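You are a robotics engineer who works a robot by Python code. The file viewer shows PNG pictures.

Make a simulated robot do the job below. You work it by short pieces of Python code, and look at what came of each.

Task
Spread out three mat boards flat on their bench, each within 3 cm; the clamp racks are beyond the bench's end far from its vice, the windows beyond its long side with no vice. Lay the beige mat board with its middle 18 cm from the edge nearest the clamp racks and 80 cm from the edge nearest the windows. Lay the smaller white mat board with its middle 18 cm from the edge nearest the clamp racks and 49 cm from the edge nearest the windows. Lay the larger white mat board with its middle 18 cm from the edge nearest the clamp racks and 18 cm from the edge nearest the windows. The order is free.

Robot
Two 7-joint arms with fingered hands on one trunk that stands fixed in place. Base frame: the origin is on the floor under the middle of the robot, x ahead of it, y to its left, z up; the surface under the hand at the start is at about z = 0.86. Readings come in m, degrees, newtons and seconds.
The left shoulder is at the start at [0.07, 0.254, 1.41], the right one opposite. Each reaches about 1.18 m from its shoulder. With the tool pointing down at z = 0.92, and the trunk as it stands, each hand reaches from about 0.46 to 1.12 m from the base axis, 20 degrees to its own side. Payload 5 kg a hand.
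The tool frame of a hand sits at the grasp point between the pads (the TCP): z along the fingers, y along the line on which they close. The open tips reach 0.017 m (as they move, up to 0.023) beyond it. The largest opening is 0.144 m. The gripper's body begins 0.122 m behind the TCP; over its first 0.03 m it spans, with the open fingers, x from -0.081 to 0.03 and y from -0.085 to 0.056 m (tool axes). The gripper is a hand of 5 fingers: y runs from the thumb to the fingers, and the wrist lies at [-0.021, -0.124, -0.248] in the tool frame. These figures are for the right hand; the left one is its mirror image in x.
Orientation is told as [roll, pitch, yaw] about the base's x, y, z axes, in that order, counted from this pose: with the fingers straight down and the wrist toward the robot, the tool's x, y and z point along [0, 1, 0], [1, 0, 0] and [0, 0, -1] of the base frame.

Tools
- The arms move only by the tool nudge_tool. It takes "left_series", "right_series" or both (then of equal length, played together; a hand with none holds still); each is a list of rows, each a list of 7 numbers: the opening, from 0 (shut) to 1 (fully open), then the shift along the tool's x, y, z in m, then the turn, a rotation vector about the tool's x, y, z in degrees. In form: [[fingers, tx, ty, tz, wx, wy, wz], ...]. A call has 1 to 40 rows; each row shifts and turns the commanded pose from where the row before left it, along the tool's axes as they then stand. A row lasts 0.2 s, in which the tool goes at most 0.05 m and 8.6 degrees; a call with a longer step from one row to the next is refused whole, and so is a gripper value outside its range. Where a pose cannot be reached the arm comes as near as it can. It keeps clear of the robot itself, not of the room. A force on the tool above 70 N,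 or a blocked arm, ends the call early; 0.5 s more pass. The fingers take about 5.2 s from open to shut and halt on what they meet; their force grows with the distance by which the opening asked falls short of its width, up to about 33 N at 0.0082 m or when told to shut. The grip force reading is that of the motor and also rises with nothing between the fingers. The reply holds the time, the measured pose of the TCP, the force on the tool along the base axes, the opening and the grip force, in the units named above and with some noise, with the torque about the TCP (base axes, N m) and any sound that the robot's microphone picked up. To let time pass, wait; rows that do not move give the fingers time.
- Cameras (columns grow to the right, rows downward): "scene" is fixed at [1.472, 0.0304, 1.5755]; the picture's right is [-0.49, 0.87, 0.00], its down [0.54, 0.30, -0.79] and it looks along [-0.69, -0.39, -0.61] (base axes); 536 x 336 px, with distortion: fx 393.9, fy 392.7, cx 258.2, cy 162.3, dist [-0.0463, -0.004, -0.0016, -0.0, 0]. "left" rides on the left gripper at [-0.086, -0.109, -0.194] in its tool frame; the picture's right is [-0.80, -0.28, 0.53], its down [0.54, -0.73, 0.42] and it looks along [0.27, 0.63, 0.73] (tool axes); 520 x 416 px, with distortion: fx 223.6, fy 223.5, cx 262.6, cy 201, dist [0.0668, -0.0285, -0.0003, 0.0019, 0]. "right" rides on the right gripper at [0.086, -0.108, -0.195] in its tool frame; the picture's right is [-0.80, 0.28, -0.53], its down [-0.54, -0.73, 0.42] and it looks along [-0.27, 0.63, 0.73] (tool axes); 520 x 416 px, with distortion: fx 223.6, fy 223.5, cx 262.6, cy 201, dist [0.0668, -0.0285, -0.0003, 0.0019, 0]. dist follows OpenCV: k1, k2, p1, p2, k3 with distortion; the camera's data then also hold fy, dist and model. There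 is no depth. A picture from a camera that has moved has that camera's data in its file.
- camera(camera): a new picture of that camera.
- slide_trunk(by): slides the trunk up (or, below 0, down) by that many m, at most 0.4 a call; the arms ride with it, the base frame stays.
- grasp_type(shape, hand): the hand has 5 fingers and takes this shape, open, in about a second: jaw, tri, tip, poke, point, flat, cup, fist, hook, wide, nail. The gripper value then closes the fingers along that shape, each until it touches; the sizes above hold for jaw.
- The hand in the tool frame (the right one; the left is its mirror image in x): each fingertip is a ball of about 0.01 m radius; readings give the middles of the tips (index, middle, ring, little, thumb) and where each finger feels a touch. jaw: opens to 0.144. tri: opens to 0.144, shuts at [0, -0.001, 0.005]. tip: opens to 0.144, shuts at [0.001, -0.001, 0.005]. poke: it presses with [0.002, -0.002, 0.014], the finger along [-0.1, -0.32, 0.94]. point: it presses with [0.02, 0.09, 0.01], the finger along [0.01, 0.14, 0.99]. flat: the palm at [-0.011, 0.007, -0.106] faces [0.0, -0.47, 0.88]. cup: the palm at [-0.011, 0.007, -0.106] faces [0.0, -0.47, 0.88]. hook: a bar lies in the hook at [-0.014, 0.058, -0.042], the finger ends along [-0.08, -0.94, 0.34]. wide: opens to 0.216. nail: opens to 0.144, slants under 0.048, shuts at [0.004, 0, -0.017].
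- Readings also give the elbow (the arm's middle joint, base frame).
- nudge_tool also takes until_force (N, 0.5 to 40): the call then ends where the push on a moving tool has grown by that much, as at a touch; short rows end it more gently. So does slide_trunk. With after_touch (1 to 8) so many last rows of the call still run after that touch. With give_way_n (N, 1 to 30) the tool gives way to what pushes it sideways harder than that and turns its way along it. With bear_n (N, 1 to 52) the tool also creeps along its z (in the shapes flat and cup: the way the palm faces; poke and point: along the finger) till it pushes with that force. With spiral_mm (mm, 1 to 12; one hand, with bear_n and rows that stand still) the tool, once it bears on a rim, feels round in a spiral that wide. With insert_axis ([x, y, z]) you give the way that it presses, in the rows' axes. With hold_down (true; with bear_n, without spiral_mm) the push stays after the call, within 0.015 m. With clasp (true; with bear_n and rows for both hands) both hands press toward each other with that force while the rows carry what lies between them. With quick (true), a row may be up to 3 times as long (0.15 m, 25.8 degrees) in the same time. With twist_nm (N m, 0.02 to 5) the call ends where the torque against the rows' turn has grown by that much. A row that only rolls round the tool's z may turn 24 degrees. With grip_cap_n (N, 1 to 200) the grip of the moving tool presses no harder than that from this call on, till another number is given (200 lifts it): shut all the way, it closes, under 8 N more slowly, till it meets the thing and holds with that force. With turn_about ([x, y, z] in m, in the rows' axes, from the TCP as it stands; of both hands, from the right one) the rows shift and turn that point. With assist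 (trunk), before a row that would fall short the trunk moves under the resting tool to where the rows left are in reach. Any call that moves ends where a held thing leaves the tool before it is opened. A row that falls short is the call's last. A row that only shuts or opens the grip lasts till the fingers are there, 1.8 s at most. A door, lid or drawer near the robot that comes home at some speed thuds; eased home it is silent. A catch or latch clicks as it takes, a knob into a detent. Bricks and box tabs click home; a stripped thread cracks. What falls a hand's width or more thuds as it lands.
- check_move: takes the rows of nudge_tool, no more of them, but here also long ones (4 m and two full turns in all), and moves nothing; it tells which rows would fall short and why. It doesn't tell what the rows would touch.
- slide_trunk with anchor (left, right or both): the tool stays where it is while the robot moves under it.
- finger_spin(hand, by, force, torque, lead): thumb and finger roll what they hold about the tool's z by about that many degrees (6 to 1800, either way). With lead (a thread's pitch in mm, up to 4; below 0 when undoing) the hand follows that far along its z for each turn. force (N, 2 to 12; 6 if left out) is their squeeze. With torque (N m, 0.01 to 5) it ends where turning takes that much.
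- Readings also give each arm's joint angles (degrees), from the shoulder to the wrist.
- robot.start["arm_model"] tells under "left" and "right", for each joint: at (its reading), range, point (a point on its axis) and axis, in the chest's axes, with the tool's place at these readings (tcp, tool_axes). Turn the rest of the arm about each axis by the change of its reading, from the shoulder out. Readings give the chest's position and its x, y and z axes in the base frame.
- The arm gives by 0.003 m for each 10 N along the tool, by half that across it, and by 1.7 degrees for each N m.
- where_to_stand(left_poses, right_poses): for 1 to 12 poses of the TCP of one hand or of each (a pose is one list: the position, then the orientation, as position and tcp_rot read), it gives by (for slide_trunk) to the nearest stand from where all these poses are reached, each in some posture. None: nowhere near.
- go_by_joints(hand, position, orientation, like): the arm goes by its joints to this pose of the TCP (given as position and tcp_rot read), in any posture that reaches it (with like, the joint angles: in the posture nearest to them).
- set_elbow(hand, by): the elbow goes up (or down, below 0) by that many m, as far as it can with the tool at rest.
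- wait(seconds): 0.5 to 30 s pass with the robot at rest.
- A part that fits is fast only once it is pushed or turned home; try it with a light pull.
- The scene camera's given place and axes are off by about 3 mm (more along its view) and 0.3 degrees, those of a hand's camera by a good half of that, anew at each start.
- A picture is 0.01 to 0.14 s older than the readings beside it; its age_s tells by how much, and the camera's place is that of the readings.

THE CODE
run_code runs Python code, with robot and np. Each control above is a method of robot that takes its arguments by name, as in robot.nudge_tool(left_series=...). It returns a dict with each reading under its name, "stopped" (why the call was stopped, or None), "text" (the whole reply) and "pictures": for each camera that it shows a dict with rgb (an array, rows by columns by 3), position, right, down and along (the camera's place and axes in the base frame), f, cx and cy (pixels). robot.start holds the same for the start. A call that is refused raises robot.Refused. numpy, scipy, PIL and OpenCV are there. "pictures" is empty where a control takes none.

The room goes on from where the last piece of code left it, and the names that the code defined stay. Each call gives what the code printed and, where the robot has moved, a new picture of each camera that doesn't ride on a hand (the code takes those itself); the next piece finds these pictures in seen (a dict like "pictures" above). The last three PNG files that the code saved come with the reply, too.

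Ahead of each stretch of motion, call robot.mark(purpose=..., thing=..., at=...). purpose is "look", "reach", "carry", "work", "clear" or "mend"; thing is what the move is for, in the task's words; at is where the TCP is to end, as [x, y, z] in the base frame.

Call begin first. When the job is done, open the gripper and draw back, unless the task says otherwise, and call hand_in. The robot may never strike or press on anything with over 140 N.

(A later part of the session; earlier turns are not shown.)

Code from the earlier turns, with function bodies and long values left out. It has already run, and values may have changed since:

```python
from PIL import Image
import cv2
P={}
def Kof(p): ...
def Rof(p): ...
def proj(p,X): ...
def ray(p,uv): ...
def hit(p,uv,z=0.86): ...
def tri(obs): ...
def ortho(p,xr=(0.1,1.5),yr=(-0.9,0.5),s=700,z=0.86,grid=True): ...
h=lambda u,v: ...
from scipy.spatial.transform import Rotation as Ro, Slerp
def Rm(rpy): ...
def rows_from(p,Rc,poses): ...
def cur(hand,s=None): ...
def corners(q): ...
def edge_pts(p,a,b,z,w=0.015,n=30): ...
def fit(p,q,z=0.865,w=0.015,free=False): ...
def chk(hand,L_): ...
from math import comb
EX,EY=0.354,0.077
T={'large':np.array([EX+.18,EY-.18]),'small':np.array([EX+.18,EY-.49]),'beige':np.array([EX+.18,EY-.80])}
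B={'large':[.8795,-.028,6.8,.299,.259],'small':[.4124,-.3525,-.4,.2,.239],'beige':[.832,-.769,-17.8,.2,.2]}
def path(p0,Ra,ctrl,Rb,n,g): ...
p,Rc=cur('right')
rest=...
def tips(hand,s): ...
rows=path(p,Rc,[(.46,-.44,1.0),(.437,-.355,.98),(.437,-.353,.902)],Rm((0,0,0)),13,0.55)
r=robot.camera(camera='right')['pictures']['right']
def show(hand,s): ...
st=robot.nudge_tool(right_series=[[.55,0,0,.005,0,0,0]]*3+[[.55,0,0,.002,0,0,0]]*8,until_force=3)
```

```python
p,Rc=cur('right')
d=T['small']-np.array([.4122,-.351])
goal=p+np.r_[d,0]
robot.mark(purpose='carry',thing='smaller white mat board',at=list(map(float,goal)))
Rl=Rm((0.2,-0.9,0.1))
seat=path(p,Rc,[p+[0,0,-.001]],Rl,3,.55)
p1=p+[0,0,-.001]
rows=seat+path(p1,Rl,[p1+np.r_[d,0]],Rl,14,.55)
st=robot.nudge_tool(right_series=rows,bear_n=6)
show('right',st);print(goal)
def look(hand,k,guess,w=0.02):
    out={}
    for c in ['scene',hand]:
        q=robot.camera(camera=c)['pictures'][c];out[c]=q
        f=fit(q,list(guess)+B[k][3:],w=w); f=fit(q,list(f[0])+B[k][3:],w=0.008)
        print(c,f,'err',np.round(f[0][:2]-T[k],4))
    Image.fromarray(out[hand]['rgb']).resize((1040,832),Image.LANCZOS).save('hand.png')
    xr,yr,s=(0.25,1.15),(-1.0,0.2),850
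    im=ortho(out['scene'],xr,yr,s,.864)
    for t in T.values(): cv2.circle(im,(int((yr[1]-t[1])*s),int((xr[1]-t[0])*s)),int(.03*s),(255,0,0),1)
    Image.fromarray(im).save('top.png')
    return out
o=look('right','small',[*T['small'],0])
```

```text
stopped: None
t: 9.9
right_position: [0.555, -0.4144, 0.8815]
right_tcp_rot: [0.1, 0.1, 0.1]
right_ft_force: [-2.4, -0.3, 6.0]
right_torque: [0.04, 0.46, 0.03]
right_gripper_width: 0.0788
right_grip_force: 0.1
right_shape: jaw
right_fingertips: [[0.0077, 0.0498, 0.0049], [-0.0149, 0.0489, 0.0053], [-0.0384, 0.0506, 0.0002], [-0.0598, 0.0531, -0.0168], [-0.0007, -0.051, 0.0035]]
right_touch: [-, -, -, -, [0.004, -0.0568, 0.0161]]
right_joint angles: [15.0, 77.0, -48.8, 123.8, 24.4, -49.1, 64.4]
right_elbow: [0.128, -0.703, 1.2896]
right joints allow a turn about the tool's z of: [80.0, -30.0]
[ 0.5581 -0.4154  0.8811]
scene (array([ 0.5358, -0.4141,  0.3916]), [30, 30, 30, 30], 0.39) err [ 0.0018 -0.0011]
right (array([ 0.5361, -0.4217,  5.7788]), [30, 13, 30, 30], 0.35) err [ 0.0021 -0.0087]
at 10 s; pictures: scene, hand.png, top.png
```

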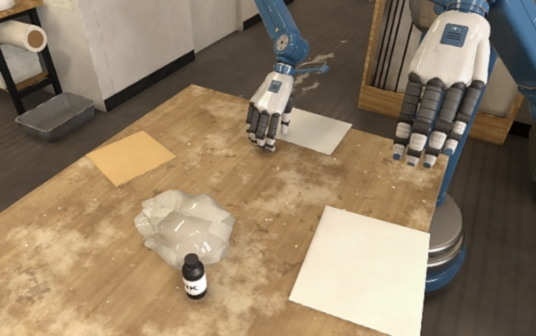

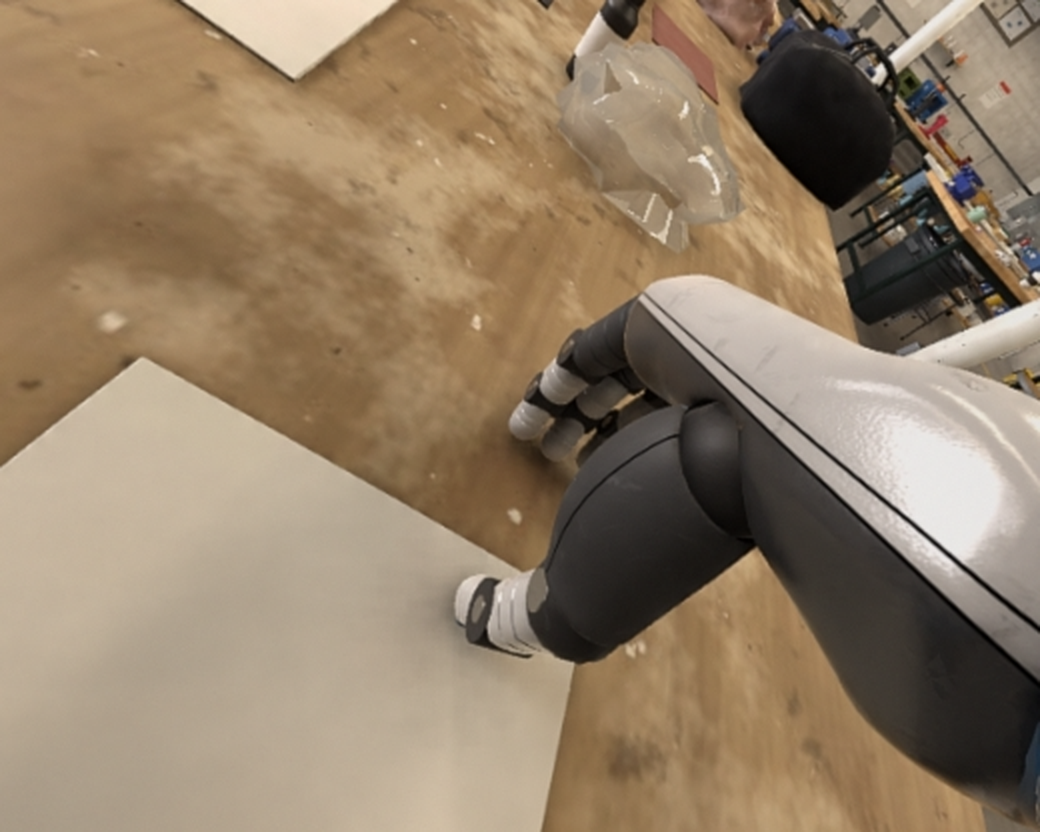

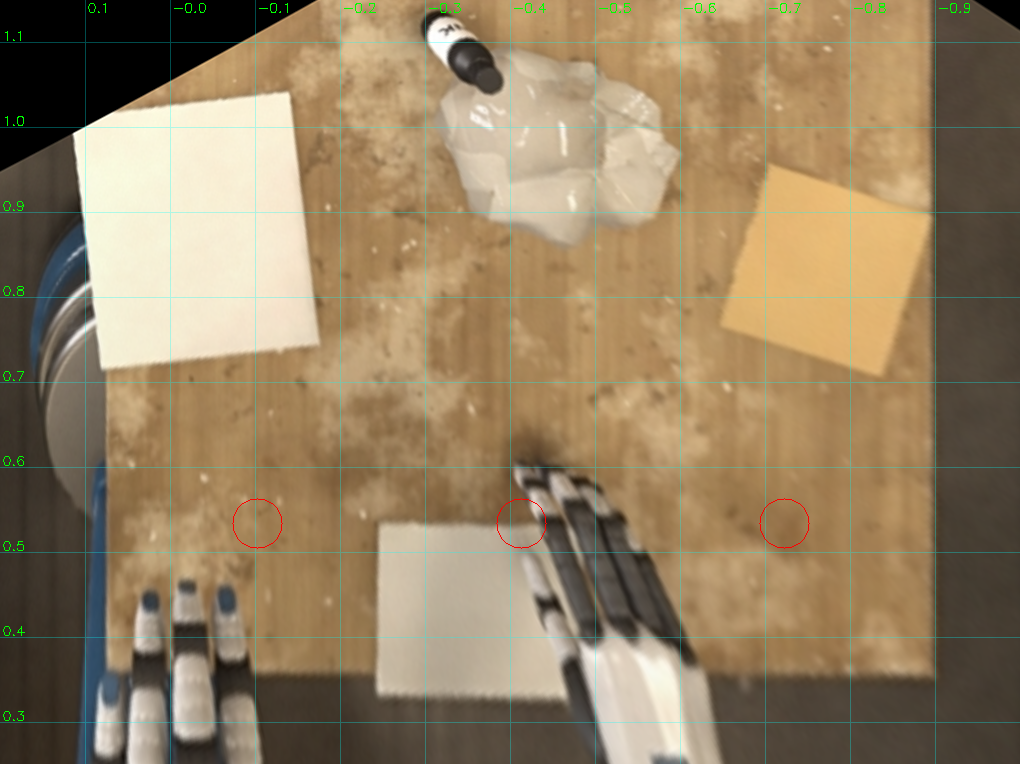

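```python
for c in o: print(c,fit(o[c],[.433,-.362,0,.2,.239],w=0.01))
st=robot.wait(seconds=0.5);show('right',st)
a=Image.fromarray(o['right']['rgb'][180:340,200:340]).resize((700,800),Image.BICUBIC)
b=Image.fromarray(P['right']['rgb'][280:370,200:290]).resize((600,600),Image.BICUBIC)
c=Image.fromarray(P['scene']['rgb'][110:175,385:470]).resize((850,650),Image.BICUBIC)
a.save('a.png');b.save('b.png');c.save('c.png')
```

```text
scene (array([ 0.4321, -0.3633, -0.7666]), [30, 30, 30, 30], 0.67)
right (array([ 0.4317, -0.3595, -0.9711]), [4, 0, 13, 30], 0.83)
stopped: None
t: 10.4
right_position: [0.5554, -0.4151, 0.8813]
right_tcp_rot: [0.1, 0.1, 0.1]
right_ft_force: [-2.4, 0.1, 9.0]
right_mean force: [-2.29, -0.1, 8.13]
right_torque: [0.02, 0.51, 0.01]
right_gripper_width: 0.0783
right_grip_force: 0.0
right_shape: jaw
right_fingertips: [[0.0077, 0.0498, 0.0049], [-0.0149, 0.0489, 0.0053], [-0.0384, 0.0506, 0.0002], [-0.0598, 0.0531, -0.0168], [-0.0007, -0.0502, 0.0041]]
right_touch: [-, -, -, -, [0.005, -0.0561, 0.0169]]
right_joint angles: [15.1, 77.0, -48.8, 123.8, 24.5, -49.2, 64.3]
right_elbow: [0.1238, -0.7043, 1.2907]
at 10 s; pictures: scene, a.png, b.png, c.png
```

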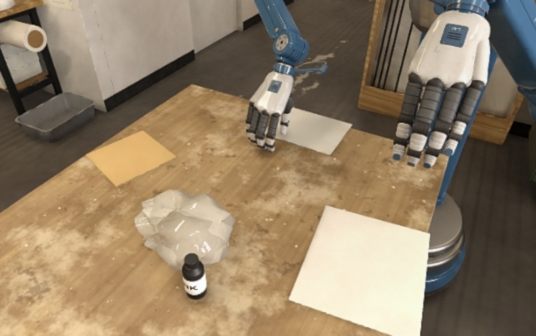

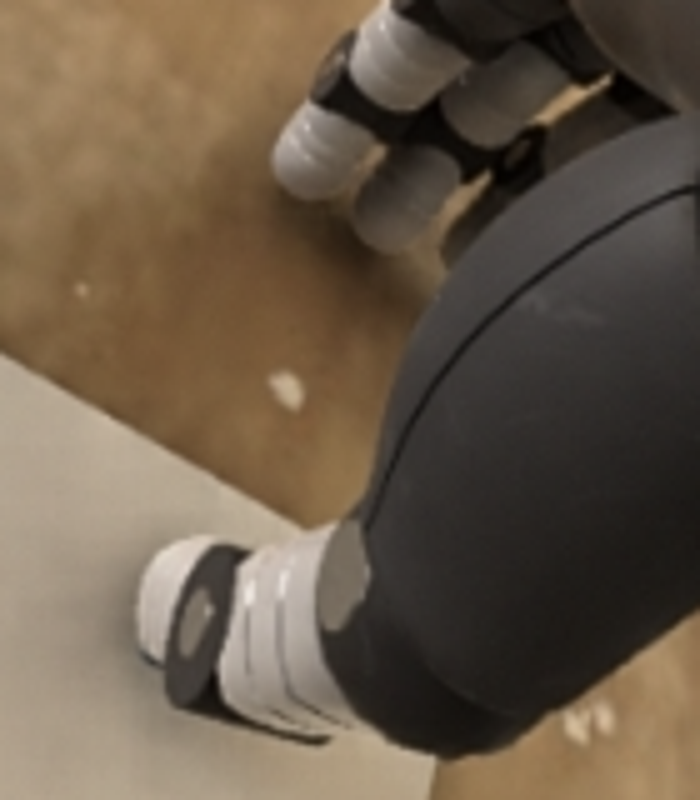

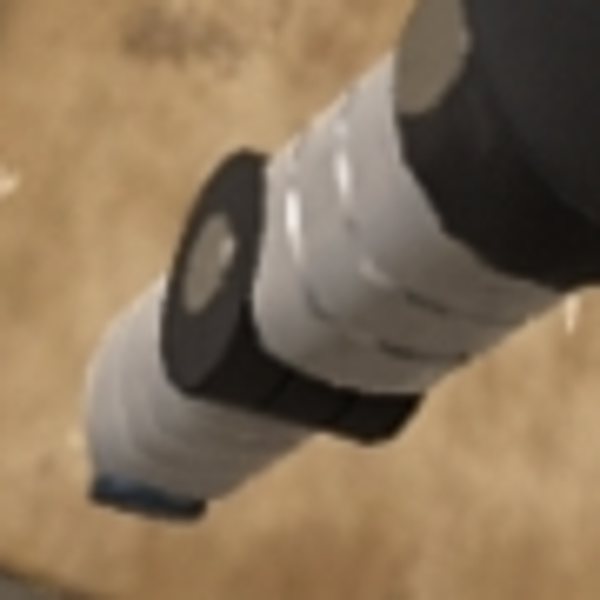

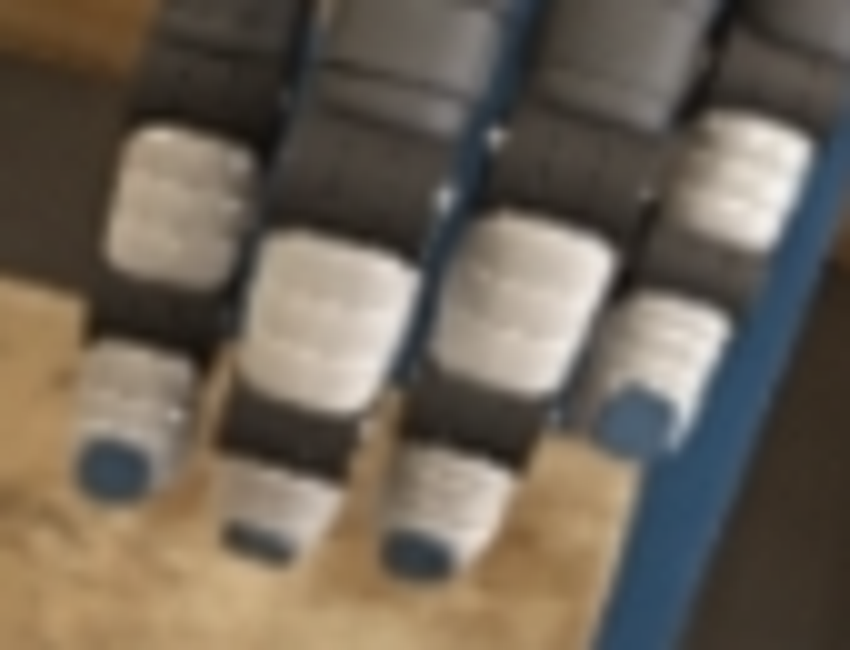

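```python
tipF=np.array([-.016,.15,-.028])
def tcp_for(xy,o,h=0,tip=None):
    tip=tipF if tip is None else tip
    return np.r_[xy,0.875+h]-Rm(o)@tip
for o in [(0,0,0),(0,0,15),(0,0,30),(0,10,0),(0,10,15),(0,-8,25)]:
    ob=(0,o[1],-10)
    print(o,tcp_for((.459,-.375),o))
    p,Rc=cur('right')
    chk('right',[(p+[0,0,.03],(0,0,0)),(tcp_for((.459,-.375),o,.06),o),(tcp_for((.459,-.375),o),o),(tcp_for((.561,-.427),o),o),(tcp_for((.57,-.44),o,.04),o),(tcp_for((.81,-.766),ob,.03),ob),(tcp_for((.81,-.766),ob),ob),(tcp_for((.512,-.72),ob),ob),(tcp_for((.50,-.72),ob,.15),ob)])
```

```text
(0, 0, 0) [ 0.309 -0.359  0.847]
right hand would fall short: row 2, 3 (row 2: joint 4 at its end (1 is at the shoulder); short by 0.069 m and 0.0 degrees; another posture of the arm reaches the last pose; with assist the robot looks for a place from which the rows are in reach)
right fingertips at the last pose, as now bent (base frame): [[0.405, -0.678, 0.987], [0.399, -0.701, 0.986], [0.396, -0.725, 0.991], [0.396, -0.746, 1.009], [0.305, -0.67, 0.985]]
(0, 0, 15) [ 0.30997002 -0.39836804  0.847     ]
every row is in reach
right fingertips at the last pose, as now bent (base frame): [[0.405, -0.678, 0.987], [0.4, -0.701, 0.986], [0.396, -0.725, 0.991], [0.396, -0.746, 1.009], [0.305, -0.67, 0.985]]
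(0, 0, 30) [ 0.32109619 -0.43614359  0.847     ]
every row is in reach
right fingertips at the last pose, as now bent (base frame): [[0.404, -0.678, 0.987], [0.399, -0.701, 0.986], [0.396, -0.724, 0.991], [0.396, -0.746, 1.009], [0.304, -0.669, 0.985]]
(0, 10, 0) [ 0.30641669 -0.359       0.87347261]
right hand would fall short: row 2, 3 (row 2: joint 4 at its end (1 is at the shoulder); short by 0.081 m and 3.0 degrees; another posture of the arm reaches the last pose; with assist the robot looks for a place from which the rows are in reach)
right fingertips at the last pose, as now bent (base frame): [[0.4, -0.677, 1.004], [0.395, -0.7, 1.005], [0.392, -0.724, 1.009], [0.395, -0.746, 1.025], [0.301, -0.669, 1.02]]
(0, 10, 15) [ 0.30747473 -0.39903665  0.87347261]
right hand would fall short: row 2 (row 2: joint 4 at its end (1 is at the shoulder); short by 0.033 m and 2.0 degrees; another posture of the arm reaches the last pose; with assist the robot looks for a place from which the rows are in reach)
right fingertips at the last pose, as now bent (base frame): [[0.4, -0.677, 1.004], [0.395, -0.7, 1.005], [0.393, -0.724, 1.009], [0.395, -0.746, 1.025], [0.301, -0.669, 1.02]]
(0, -8, 25) [ 0.3211467  -0.421628    0.82639653]
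every row is in reach
right fingertips at the last pose, as now bent (base frame): [[0.41, -0.679, 0.973], [0.405, -0.702, 0.973], [0.401, -0.725, 0.978], [0.399, -0.746, 0.995], [0.311, -0.671, 0.957]]
at 10 s; pictures: scene
```

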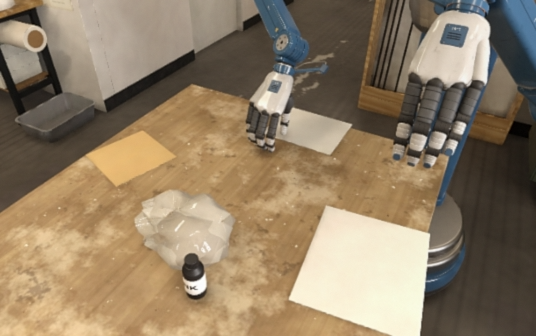

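```python
oS=(0,0,25)
p,Rc=cur('right')
q=tcp_for((.459,-.375),oS,.066)
robot.mark(purpose='mend',thing='smaller white mat board',at=list(map(float,q)))
rows=path(p,Rc,[p+[0,0,.035],p+[-.01,0,.045],q+[.08,0,.005],q],Rm(oS),13,1.0)
for r_ in rows[:3]: r_[0]=.55
c_=robot.check_move(right_series=rows)['text'];print(c_)
if c_.startswith('every'):
    st=robot.nudge_tool(right_series=rows);show('right',st)
    if not st['stopped']:
        st=robot.grasp_type(shape='flat',hand='right');show('right',st);print(tips('right',st))
o=look('right','small',[.432,-.361,-.8],0.01)
```

```text
every row is in reach
right fingertips at the last pose, as now bent (base frame): [[0.359, -0.395, 0.901], [0.368, -0.416, 0.901], [0.379, -0.438, 0.906], [0.391, -0.455, 0.924], [0.272, -0.445, 0.9]]
stopped: None
t: 13.5
right_position: [0.318, -0.4219, 0.9047]
right_tcp_rot: [-0.5, -1.0, 25.0]
right_ft_force: [0.0, -0.5, 0.3]
right_torque: [0.02, 0.04, 0.01]
right_gripper_width: 0.1387
right_grip_force: 0.1
right_shape: jaw
right_fingertips: [[0.0085, 0.0806, 0.0052], [-0.0155, 0.0816, 0.0062], [-0.0395, 0.0817, 0.0012], [-0.0613, 0.0789, -0.0255], [0.0001, -0.0818, 0.0029]]
right_joint angles: [11.5, 104.8, -76.2, 140.3, -28.2, -24.4, 96.2]
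right_elbow: [0.0594, -0.7176, 1.4983]
right joints allow a turn about the tool's z of: [20.0, -240.0]
stopped: None
t: 14.4
right_position: [0.3183, -0.4221, 0.9051]
right_tcp_rot: [-0.5, -1.0, 24.6]
right_ft_force: [0.3, -0.7, 0.1]
right_torque: [0.0, 0.0, 0.01]
right_gripper_width: 0.0
right_grip_force: 0.0
right_shape: flat
right_fingertips: [[0.0162, 0.1322, -0.0279], [-0.0154, 0.1467, -0.0236], [-0.0455, 0.1322, -0.027], [-0.0761, 0.1022, -0.0433], [0.0647, 0.0757, -0.0646]]
right_joint angles: [11.6, 104.9, -76.2, 140.3, -28.1, -24.5, 96.5]
right_elbow: [0.0614, -0.7164, 1.4972]
[[ 0.4312 -0.3523  0.9352]
 [ 0.4576 -0.375   0.9314]
 [ 0.4569 -0.4084  0.9348]
 [ 0.442  -0.4487  0.9508]
 [ 0.3589 -0.3317  0.9704]]
scene (array([ 0.4321, -0.3642, -0.752 ]), [30, 30, 30, 30], 0.88) err [-0.1019  0.0488]
right (array([ 0.4299, -0.3622, -0.9528]), [30, 30, 30, 30], 0.75) err [-0.1041  0.0508]
at 14 s; pictures: scene, hand.png, top.png
```

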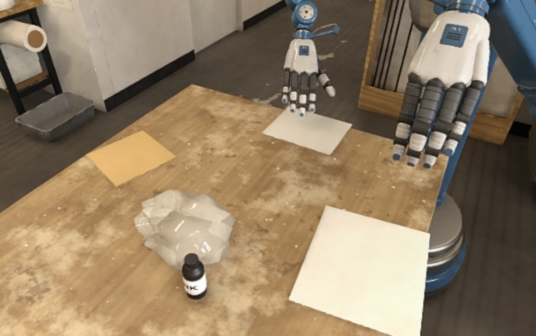

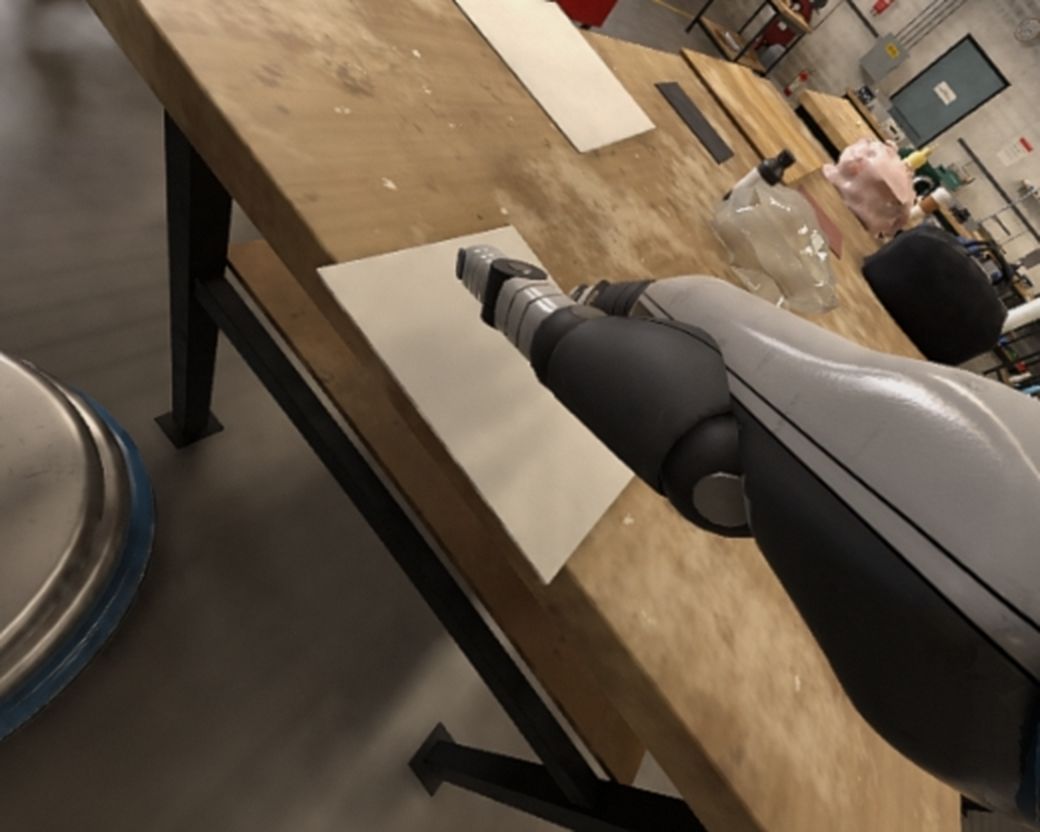

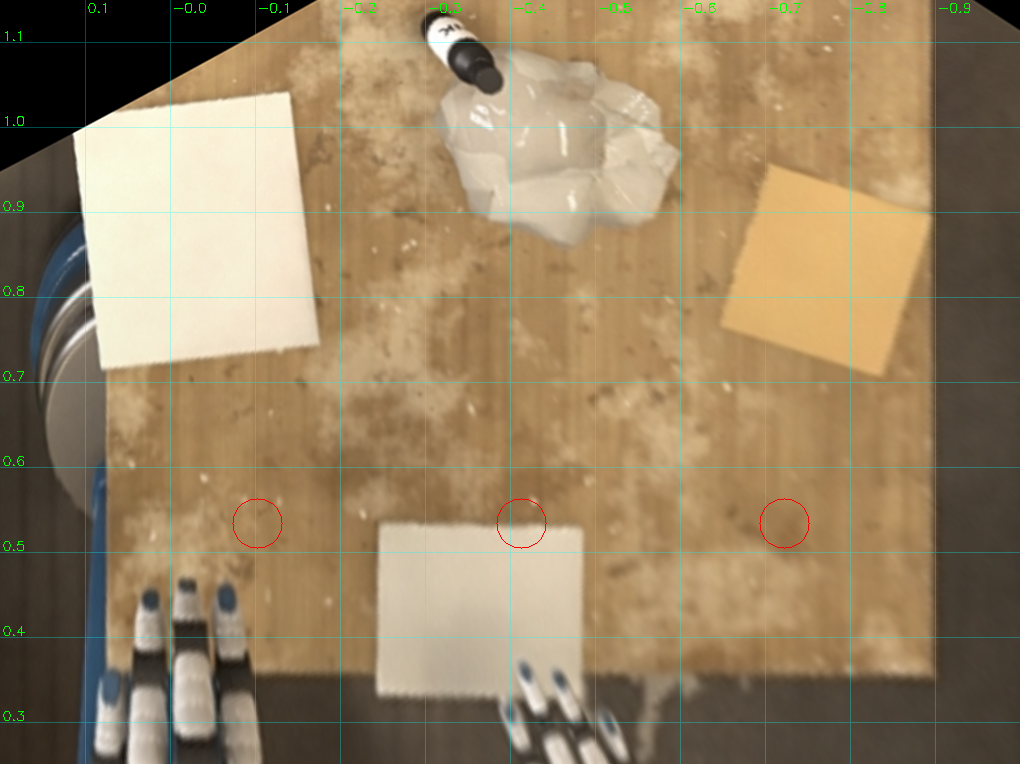

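```python
tipR=np.array([-.015,.139,-.0255]);tipL=tipR*[-1,1,1]
oS=(0,-11,25)
p,Rc=cur('right')
q=tcp_for((.455,-.375),oS,.012,tipR)
robot.mark(purpose='reach',thing='smaller white mat board',at=list(map(float,q-[0,0,.012])))
rows=path(p,Rc,[q],Rm(oS),7,1.0)
down=rows_from(q,Rm(oS),[(1.0,q-[0,0,.003*(i+1)],Rm(oS)) for i in range(9)])
c_=robot.check_move(right_series=rows+down)['text'];print(c_)
if c_.startswith('every'):
    st=robot.nudge_tool(right_series=rows);print(st['right_ft_force'],tips('right',st))
    if not st['stopped'] and abs(st['right_ft_force'][2])<2:
        st=robot.nudge_tool(right_series=down,until_force=4);show('right',st);print(tips('right',st))
```

```text
every row is in reach
right fingertips at the last pose, as now bent (base frame): [[0.433, -0.351, 0.861], [0.461, -0.372, 0.86], [0.46, -0.407, 0.86], [0.442, -0.448, 0.871], [0.356, -0.333, 0.887]]
[0.0, -0.1, 0.2] [[ 0.4349 -0.3512  0.89  ]
 [ 0.4645 -0.3715  0.893 ]
 [ 0.466  -0.4055  0.8968]
 [ 0.4487 -0.4487  0.9078]
 [ 0.3654 -0.3397  0.9183]]
stopped: stopped in row 9 (right hand): the force on the tool changed by as much as was asked; the commanded pose now lies on the row's line, as far along as the tool got
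t: 18.7
right_position: [0.3284, -0.4164, 0.8141]
right_tcp_rot: [0.0, -11.8, 25.4]
right_ft_force: [-0.5, 0.4, 0.6]
right_torque: [0.03, -0.23, 0.01]
right_gripper_width: 0.0
right_grip_force: 0.1
right_shape: flat
right_fingertips: [[0.017, 0.1377, -0.0364], [-0.015, 0.1507, -0.0282], [-0.0464, 0.1384, -0.0345], [-0.078, 0.1069, -0.0517], [0.0562, 0.081, -0.0674]]
right_touch: [-, [-0.0149, 0.1502, -0.0191], -, -, -]
right_joint angles: [16.8, 92.6, -90.7, 126.9, -67.3, -30.9, 126.1]
right_elbow: [0.0721, -0.7262, 1.3959]
right joints allow a turn about the tool's z of: [150.0, -20.0]
stopped in row 9 (right hand): the force on the tool changed by as much as was asked; the commanded pose now lies on the row's line, as far along as the tool got
[[ 0.4361 -0.3464  0.8779]
 [ 0.4629 -0.3691  0.8725]
 [ 0.4643 -0.4032  0.8762]
 [ 0.4468 -0.4465  0.8866]
 [ 0.3635 -0.3375  0.8966]]
at 19 s; pictures: scene
```

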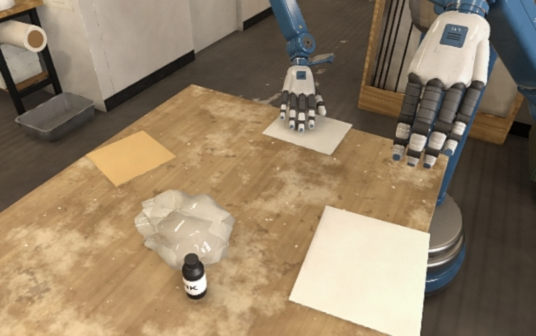

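```python
tipR=np.array([-.015,.1507,-.0282]);tipL=tipR*[-1,1,1]
p,Rc=cur('right')
m=p+Rc@tipR
d=T['small']-np.array([.431,-.363])
oS=(5,-14,25)
p1=m-[0,0,.002]-Rm(oS)@tipR
robot.mark(purpose='carry',thing='smaller white mat board',at=list(map(float,p1+np.r_[d,0])))
rows=path(p,Rc,[p1],Rm(oS),4,1.0)+path(p1,Rm(oS),[p1+np.r_[d*.4,0]],Rm(oS),7,1.0)
ax=list(map(float,Rm(oS).T@[0,0,-1]))
try:
    st=robot.nudge_tool(right_series=rows,bear_n=5,insert_axis=ax)
except robot.Refused as e:
    print('refused',e)
    st=robot.nudge_tool(right_series=rows,bear_n=5)
show('right',st);print(tips('right',st))
o=look('right','small',[*(np.array([.431,-.363])+d*.4),-.8],0.02)
```

```text
stopped: None
t: 21.2
right_position: [0.3703, -0.4337, 0.8092]
right_tcp_rot: [4.7, -14.4, 25.3]
right_ft_force: [-2.0, 0.9, 4.3]
right_torque: [0.13, -0.72, 0.16]
right_gripper_width: 0.1364
right_grip_force: 0.0
right_shape: flat
right_fingertips: [[0.0162, 0.1366, -0.0351], [-0.015, 0.1507, -0.0282], [-0.0473, 0.1382, -0.0347], [-0.078, 0.1069, -0.0517], [0.0562, 0.081, -0.0674]]
right_touch: [-, [-0.0161, 0.1489, -0.0194], [-0.0475, 0.1359, -0.0266], -, -]
right_joint angles: [18.8, 91.5, -88.0, 120.2, -82.9, -24.8, 147.0]
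right_elbow: [0.0818, -0.7215, 1.3897]
right joints allow a turn about the tool's z of: [130.0, -10.0]
[[ 0.4761 -0.369   0.8783]
 [ 0.5036 -0.3898  0.8727]
 [ 0.5058 -0.4249  0.8733]
 [ 0.4888 -0.4684  0.8795]
 [ 0.4035 -0.3622  0.8989]]
scene (array([ 0.4718, -0.3807, -0.6148]), [30, 30, 30, 30], 0.8) err [-0.0622  0.0323]
right (array([ 0.4689, -0.3818, -0.5217]), [30, 30, 30, 30], 0.61) err [-0.0651  0.0312]
at 21 s; pictures: scene, hand.png, top.png
```

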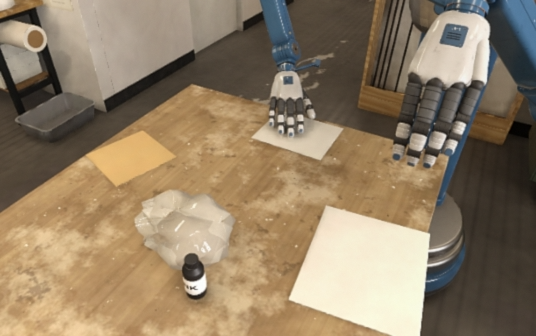

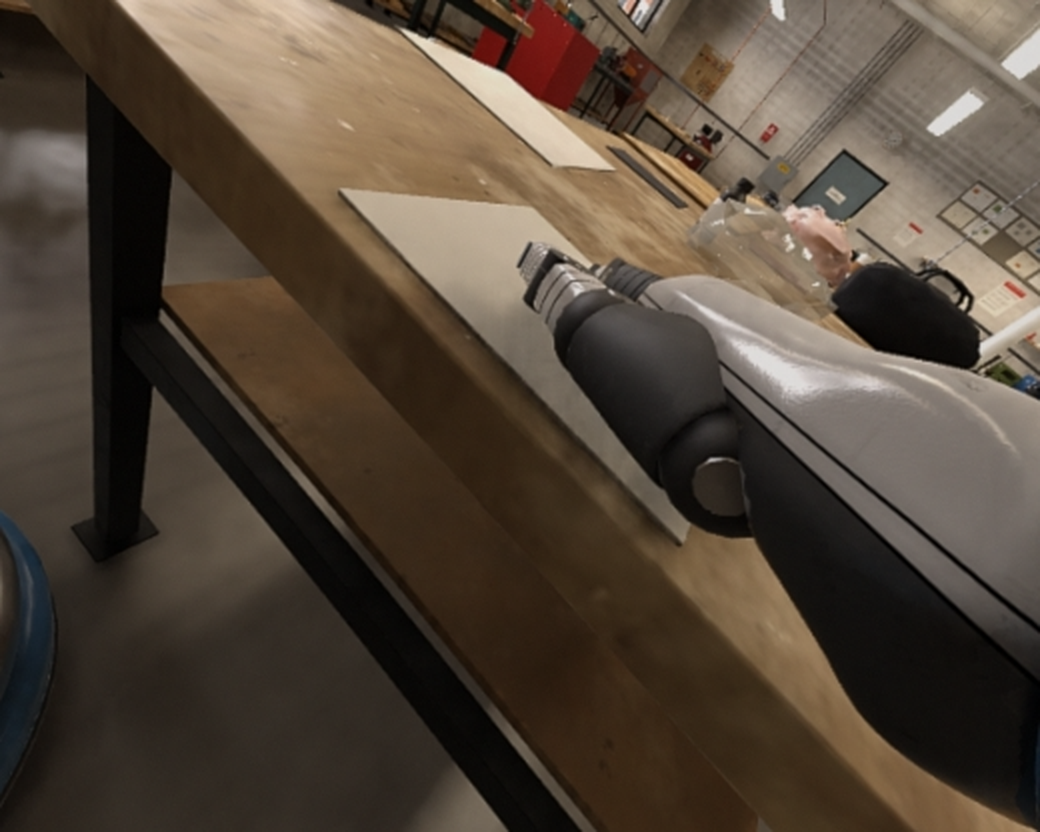

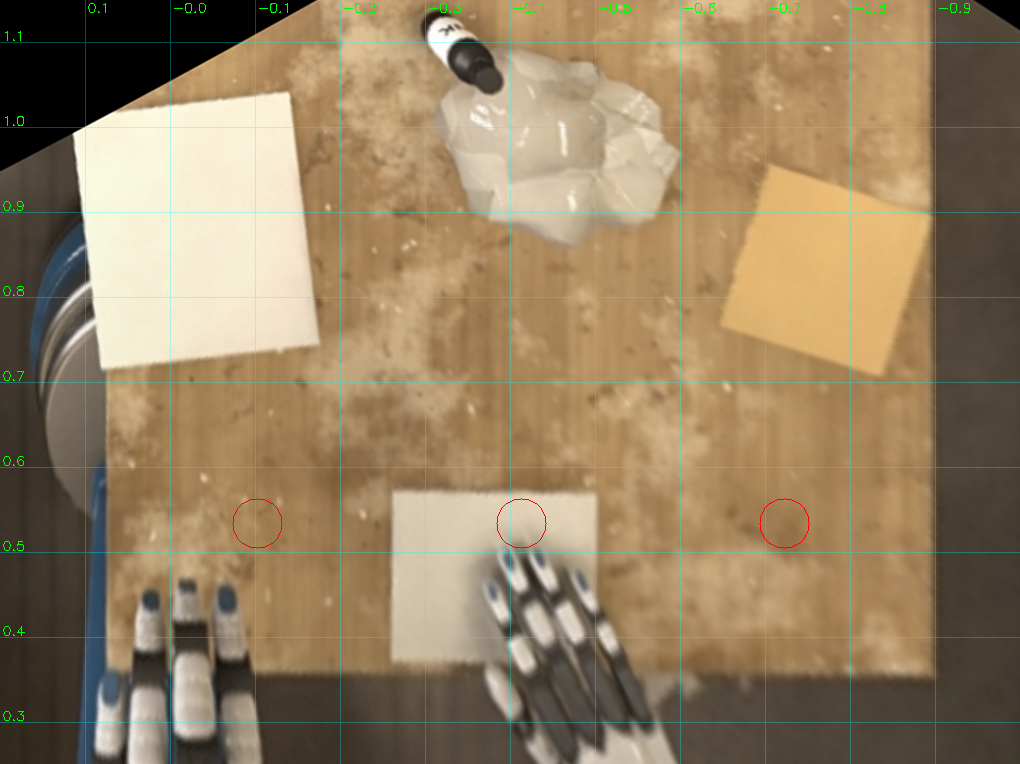

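```python
p,Rc=cur('right')
d=T['small']-np.array([.471,-.381])
rows=path(p,Rc,[p+np.r_[d,0]],Rc,9,1.0)
c_=robot.check_move(right_series=rows)['text'];print(c_)
if c_.startswith('every'):
    robot.mark(purpose='carry',thing='smaller white mat board',at=list(map(float,p+np.r_[d,0])))
    st=robot.nudge_tool(right_series=rows,bear_n=5,insert_axis=list(map(float,Rc.T@[0,0,-1])))
    show('right',st);print(tips('right',st))
    o=look('right','small',[*T['small'],-.8],0.02)
```

```text
every row is in reach
right fingertips at the last pose, as now bent (base frame): [[0.539, -0.402, 0.872], [0.568, -0.423, 0.866], [0.569, -0.458, 0.867], [0.552, -0.502, 0.874], [0.467, -0.395, 0.894]]
stopped: None
t: 23.6
right_position: [0.4337, -0.465, 0.8085]
right_tcp_rot: [4.6, -14.5, 25.3]
right_ft_force: [-1.2, 1.6, 5.2]
right_torque: [0.17, -0.75, 0.22]
right_gripper_width: 0.1364
right_grip_force: 0.1
right_shape: flat
right_fingertips: [[0.0162, 0.1366, -0.0351], [-0.015, 0.1507, -0.0282], [-0.0462, 0.1376, -0.0338], [-0.078, 0.1069, -0.0517], [0.0562, 0.081, -0.0674]]
right_touch: [-, [-0.0164, 0.1484, -0.0198], [-0.0473, 0.1358, -0.0266], -, -]
right_joint angles: [21.9, 89.9, -83.5, 113.8, -90.7, -17.8, 158.9]
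right_elbow: [0.0853, -0.7201, 1.379]
right joints allow a turn about the tool's z of: [0.0, 0.0]
[[ 0.5394 -0.4003  0.8778]
 [ 0.5669 -0.4211  0.8723]
 [ 0.5682 -0.4554  0.872 ]
 [ 0.552  -0.4997  0.8791]
 [ 0.4667 -0.3934  0.8982]]
scene (array([ 0.5341, -0.4124, -1.2718]), [30, 30, 30, 30], 0.8) err [0.0001 0.0006]
right (array([ 0.5303, -0.4161, -1.1907]), [30, 30, 30, 30], 0.6) err [-0.0037 -0.0031]
at 24 s; pictures: scene, hand.png, top.png
```

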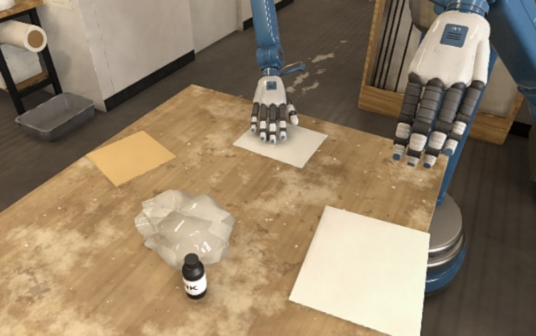

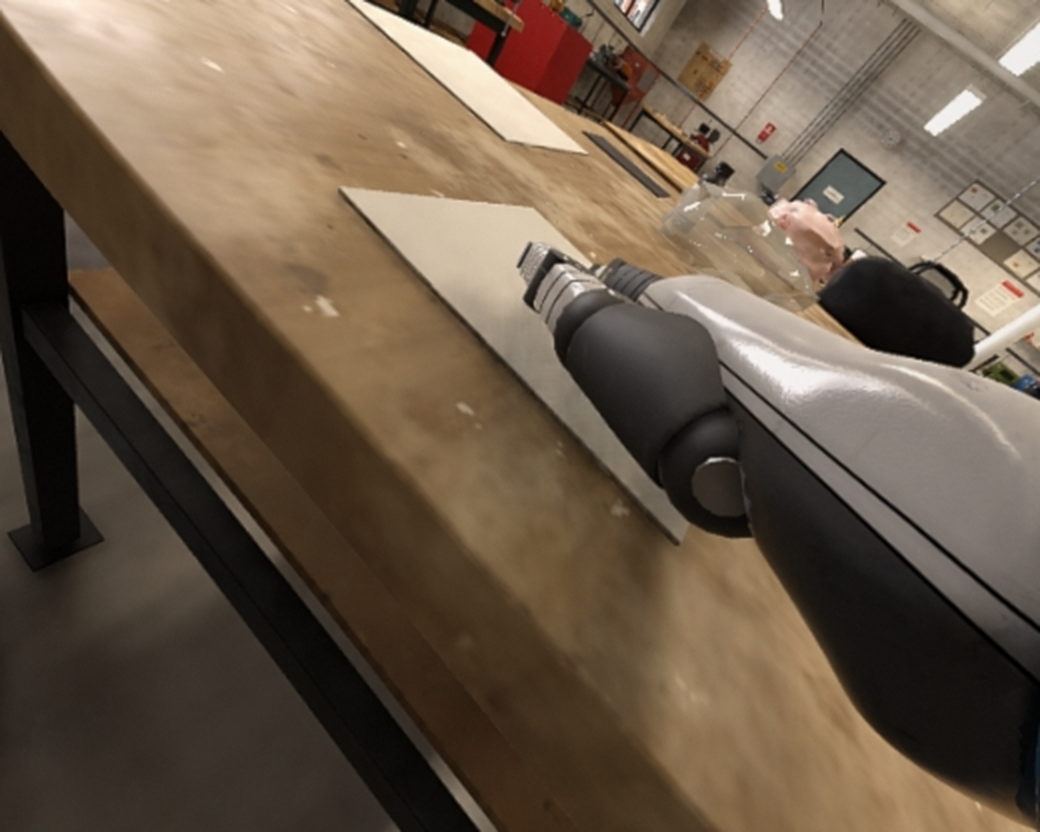

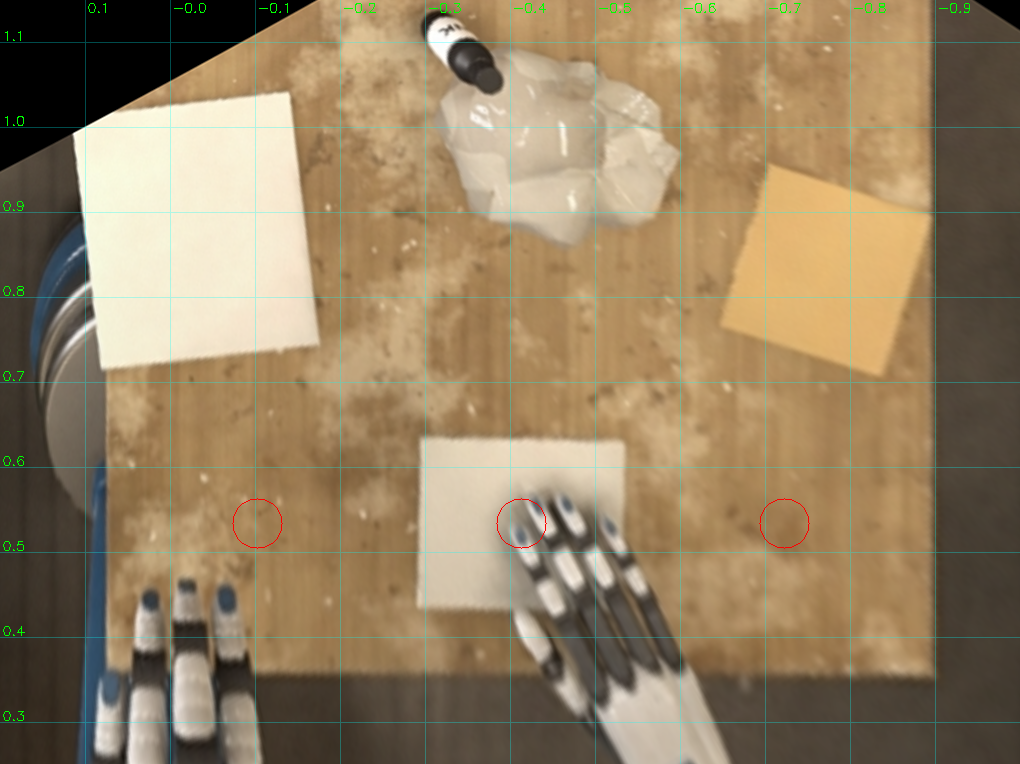

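```python
padR=np.array([-.0307,.1445,-.0313]);padL=padR*[-1,1,1]
def pad_path(hand,pad,ctrl,Rb,n,g=1.0,start=None):
    p0,Ra=start or cur(hand)
    pts=np.array([p0+Ra@pad]+[np.array(c,float) for c in ctrl]);m=len(pts)-1
    tt=np.linspace(0,1,400)
    C=sum(comb(m,i)*((1-tt)**(m-i)*tt**i)[:,None]*pts[i] for i in range(m+1))
    s=np.r_[0,np.cumsum(np.linalg.norm(np.diff(C,axis=0),axis=1))];s/=s[-1]
    u=np.arange(1,n+1)/n;u=np.clip((1-np.cos(np.pi*u))/2,0,1)
    sl=Slerp([0,1],Ro.from_matrix([Ra,Rb]))
    poses=[(g,np.array([np.interp(x,s,C[:,k]) for k in range(3)])-sl(x).as_matrix()@pad,sl(x).as_matrix()) for x in u]
    return rows_from(p0,Ra,poses),(poses[-1][1],poses[-1][2])
p,Rc=cur('right');m=p+Rc@padR;print(m)
dB=T['beige']-np.array(B['beige'][:2])
cB=np.array(B['beige'][:2])+dB/np.linalg.norm(dB)*.012
for oB in [(5,-13,-15),(8,-6,-15),(9,-3,-20),(9,-3,-30)]:
    rows,e=pad_path('right',padR,[m+[0,0,.04],m+[0,0,.07],[*cB,.95],[*cB,.886]],Rm(oB),16)
    r2,e2=pad_path('right',padR,[[*cB,.872]],Rm(oB),2,start=e)
    r3,e3=pad_path('right',padR,[[*(cB+dB),.872]],Rm(oB),14,start=e2)
    r4,e4=pad_path('right',padR,[[*(cB+dB+[-.04,-.03]),1.02]],Rm(oB),6,start=e3)
    print(oB,robot.check_move(right_series=rows+r2+r3+r4)['text'])
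```

```text
[ 0.56782408 -0.43822408  0.87250164]
(5, -13, -15) every row is in reach
right fingertips at the last pose, as now bent (base frame): [[0.487, -0.704, 1.022], [0.495, -0.739, 1.016], [0.474, -0.765, 1.017], [0.433, -0.789, 1.026], [0.437, -0.652, 1.045]]
(8, -6, -15) every row is in reach
right fingertips at the last pose, as now bent (base frame): [[0.487, -0.705, 1.026], [0.495, -0.739, 1.016], [0.474, -0.766, 1.017], [0.434, -0.79, 1.028], [0.44, -0.655, 1.058]]
(9, -3, -20) every row is in reach
right fingertips at the last pose, as now bent (base frame): [[0.492, -0.706, 1.027], [0.496, -0.74, 1.016], [0.472, -0.765, 1.017], [0.431, -0.786, 1.03], [0.45, -0.653, 1.063]]
(9, -3, -30) every row is in reach
right fingertips at the last pose, as now bent (base frame): [[0.5, -0.708, 1.027], [0.498, -0.742, 1.016], [0.471, -0.763, 1.017], [0.426, -0.776, 1.029], [0.469, -0.649, 1.062]]
at 24 s; pictures: scene
```

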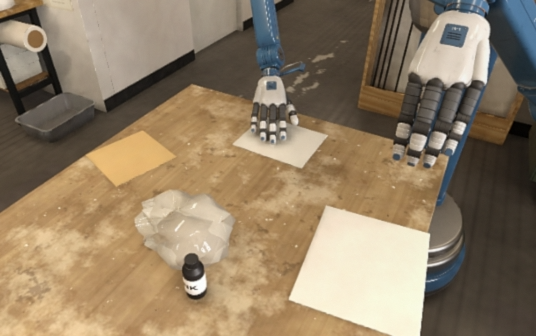

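```python
oB=(9,-3,-20)
rows,e=pad_path('right',padR,[m+[0,0,.05],m+[0,0,.08],[*cB,.96],[*cB,.886]],Rm(oB),19)
robot.mark(purpose='reach',thing='beige mat board',at=list(map(float,e[0]-[0,0,.013])))
st=robot.nudge_tool(right_series=rows);show('right',st);print(tips('right',st))
if not st['stopped'] and abs(st['right_ft_force'][2])<2:
    p,Rc=cur('right')
    down=rows_from(p,Rc,[(1.0,p-[0,0,.003*(i+1)],Rc) for i in range(8)])
    st=robot.nudge_tool(right_series=down,until_force=4);show('right',st);print(tips('right',st))
o=look('right','beige',B['beige'][:3],0.012)
print(fit(o['scene'],[*T['small'],-1,.2,.239]))
```

```text
stopped: None
t: 27.8
right_position: [0.697, -0.6878, 0.8455]
right_tcp_rot: [8.5, -1.8, -20.5]
right_ft_force: [-0.6, 0.4, -0.1]
right_torque: [-0.01, -0.11, 0.02]
right_gripper_width: 0.1364
right_grip_force: 0.0
right_shape: flat
right_fingertips: [[0.0162, 0.1366, -0.0351], [-0.0158, 0.1501, -0.0276], [-0.0462, 0.1394, -0.0351], [-0.078, 0.1069, -0.0517], [0.0562, 0.081, -0.0674]]
right_touch: [-, [-0.0172, 0.15, -0.0178], -, -, -]
right_joint angles: [17.3, 71.3, -38.4, 82.3, 55.7, -30.7, 39.9]
right_elbow: [0.1469, -0.6898, 1.2561]
right joints allow a turn about the tool's z of: [150.0, -10.0]
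[[ 0.8276 -0.7251  0.8869]
 [ 0.8299 -0.7585  0.8752]
 [ 0.8089 -0.7839  0.8778]
 [ 0.7662 -0.8042  0.8884]
 [ 0.7866 -0.6726  0.923 ]]
stopped: stopped in row 5 (right hand): the force on the tool changed by as much as was asked; the commanded pose now lies on the row's line, as far along as the tool got
t: 29.2
right_position: [0.6967, -0.6895, 0.8395]
right_tcp_rot: [8.2, -2.6, -20.3]
right_ft_force: [-1.0, 0.4, 2.0]
right_torque: [-0.12, -0.26, -0.04]
right_gripper_width: 0.1364
right_grip_force: 0.2
right_shape: flat
right_fingertips: [[0.0162, 0.1366, -0.0351], [-0.0152, 0.1525, -0.0291], [-0.0469, 0.1396, -0.0346], [-0.078, 0.1069, -0.0517], [0.0562, 0.081, -0.0674]]
right_touch: [-, [-0.016, 0.1512, -0.02], -, -, -]
right_joint angles: [16.7, 70.8, -38.1, 82.1, 53.7, -29.8, 41.0]
right_elbow: [0.1482, -0.6893, 1.25]
right joints allow a turn about the tool's z of: [150.0, -10.0]
stopped in row 5 (right hand): the force on the tool changed by as much as was asked; the commanded pose now lies on the row's line, as far along as the tool got
[[ 0.8269 -0.7259  0.8827]
 [ 0.8318 -0.7599  0.873 ]
 [ 0.8085 -0.7856  0.8734]
 [ 0.7658 -0.8052  0.8844]
 [ 0.7854 -0.6732  0.9178]]
scene (array([  0.8345,  -0.7708, -18.5135]), [30, 30, 30, 30], 0.76) err [ 0.3005 -0.0478]
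right (array([  0.831 ,  -0.7671, -17.6531]), [30, 30, 30, 30], 0.52) err [ 0.297  -0.0441]
(array([ 0.5342, -0.4166, -1.2917]), [30, 30, 30, 30], 0.99)
at 29 s; pictures: scene, hand.png, top.png
```

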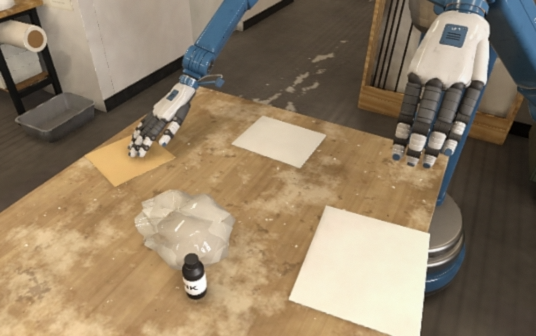

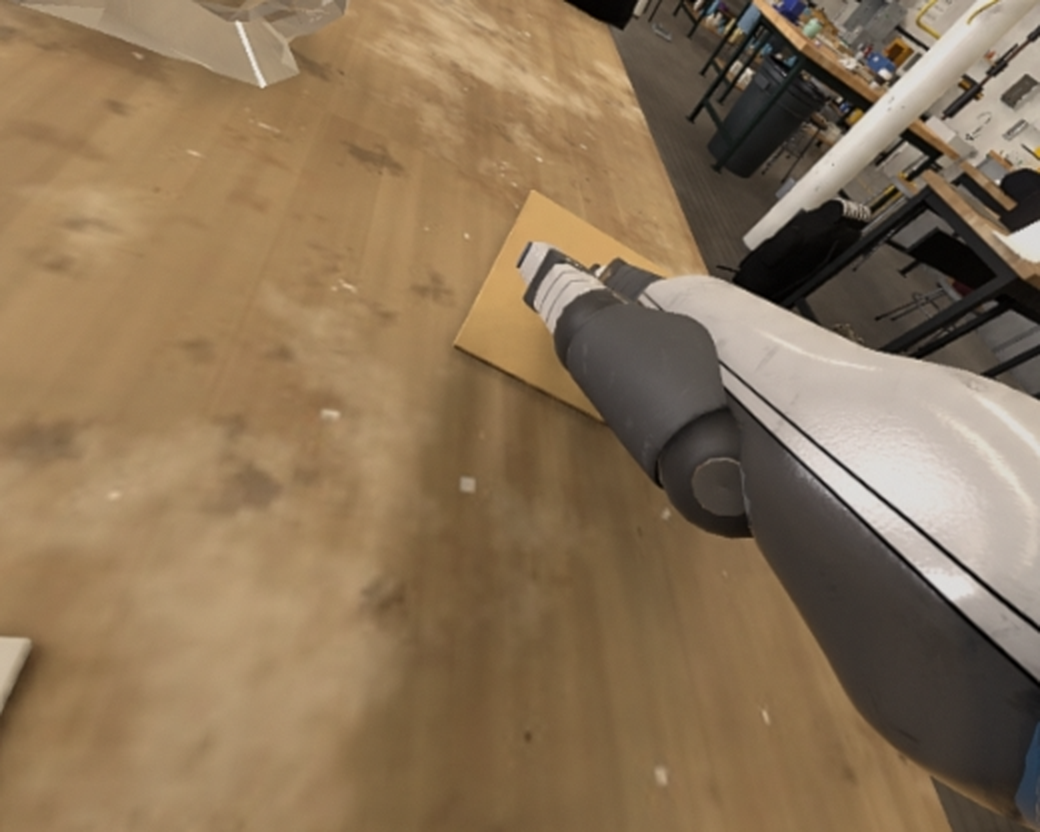

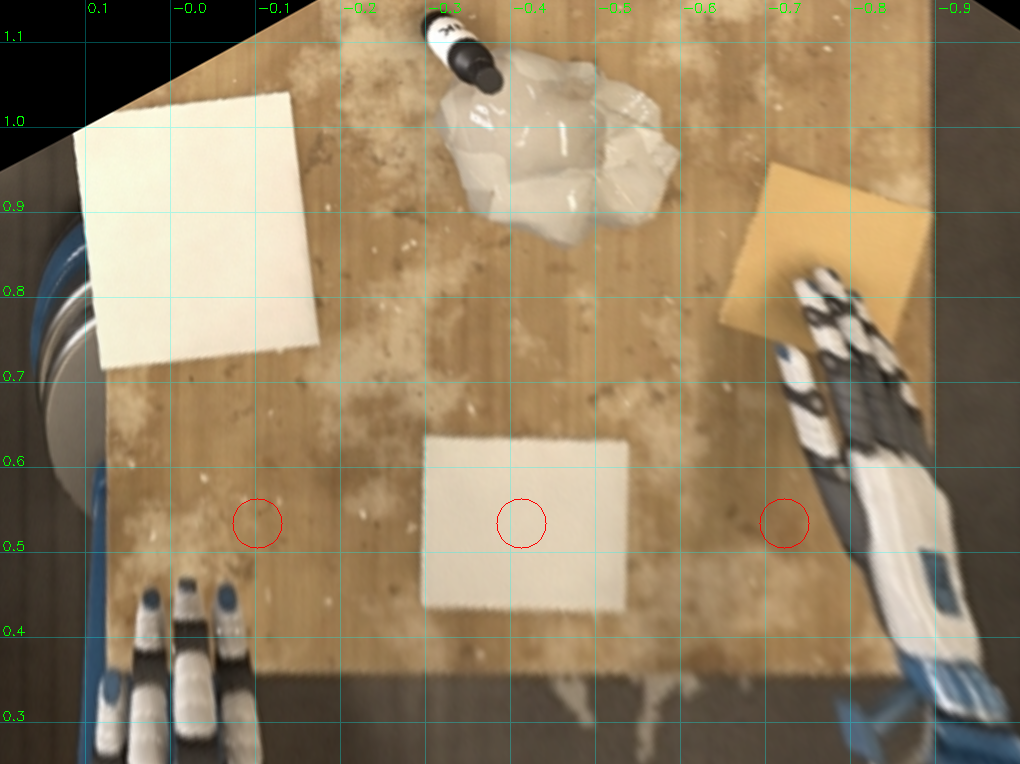

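```python
p,Rc=cur('right')
d=T['beige']-np.array([.833,-.769])
rows=[[1.0,0,0,0,0,0,0]]+path(p,Rc,[p+np.r_[d,0]],Rc,24,1.0)
c_=robot.check_move(right_series=rows)['text'];print(c_)
if c_.startswith('every'):
    robot.mark(purpose='carry',thing='beige mat board',at=list(map(float,p+np.r_[d,0])))
    st=robot.nudge_tool(right_series=rows,bear_n=5,insert_axis=list(map(float,Rc.T@[0,0,-1])))
    show('right',st);print(tips('right',st))
    o=look('right','beige',[*T['beige'],-18],0.02)
```

```text
every row is in reach
right fingertips at the last pose, as now bent (base frame): [[0.527, -0.678, 0.884], [0.532, -0.712, 0.874], [0.508, -0.738, 0.875], [0.467, -0.758, 0.886], [0.486, -0.625, 0.92]]
stopped: None
t: 34.6
right_position: [0.3995, -0.6432, 0.8376]
right_tcp_rot: [8.0, -3.1, -20.3]
right_ft_force: [1.1, -0.3, 3.8]
right_torque: [-0.36, -0.58, 0.11]
right_gripper_width: 0.1364
right_grip_force: 0.1
right_shape: flat
right_fingertips: [[0.0162, 0.1366, -0.0351], [-0.0148, 0.151, -0.0283], [-0.0458, 0.139, -0.0341], [-0.078, 0.1069, -0.0517], [0.0562, 0.081, -0.0674]]
right_touch: [-, [-0.0163, 0.1512, -0.0206], [-0.0475, 0.138, -0.025], -, -]
right_joint angles: [-3.2, 101.8, -63.7, 115.2, -37.7, -28.8, 152.0]
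right_elbow: [0.0909, -0.7174, 1.4737]
right joints allow a turn about the tool's z of: [130.0, -10.0]
[[ 0.5294 -0.6794  0.8819]
 [ 0.5331 -0.7125  0.8717]
 [ 0.5109 -0.7378  0.8725]
 [ 0.4683 -0.7587  0.8837]
 [ 0.4876 -0.6265  0.9164]]
scene (array([  0.5416,  -0.7247, -14.6985]), [30, 30, 30, 30], 0.64) err [ 0.0076 -0.0017]
right (array([  0.5378,  -0.7212, -14.9233]), [30, 30, 30, 30], 0.55) err [0.0038 0.0018]
at 35 s; pictures: scene, hand.png, top.png
```

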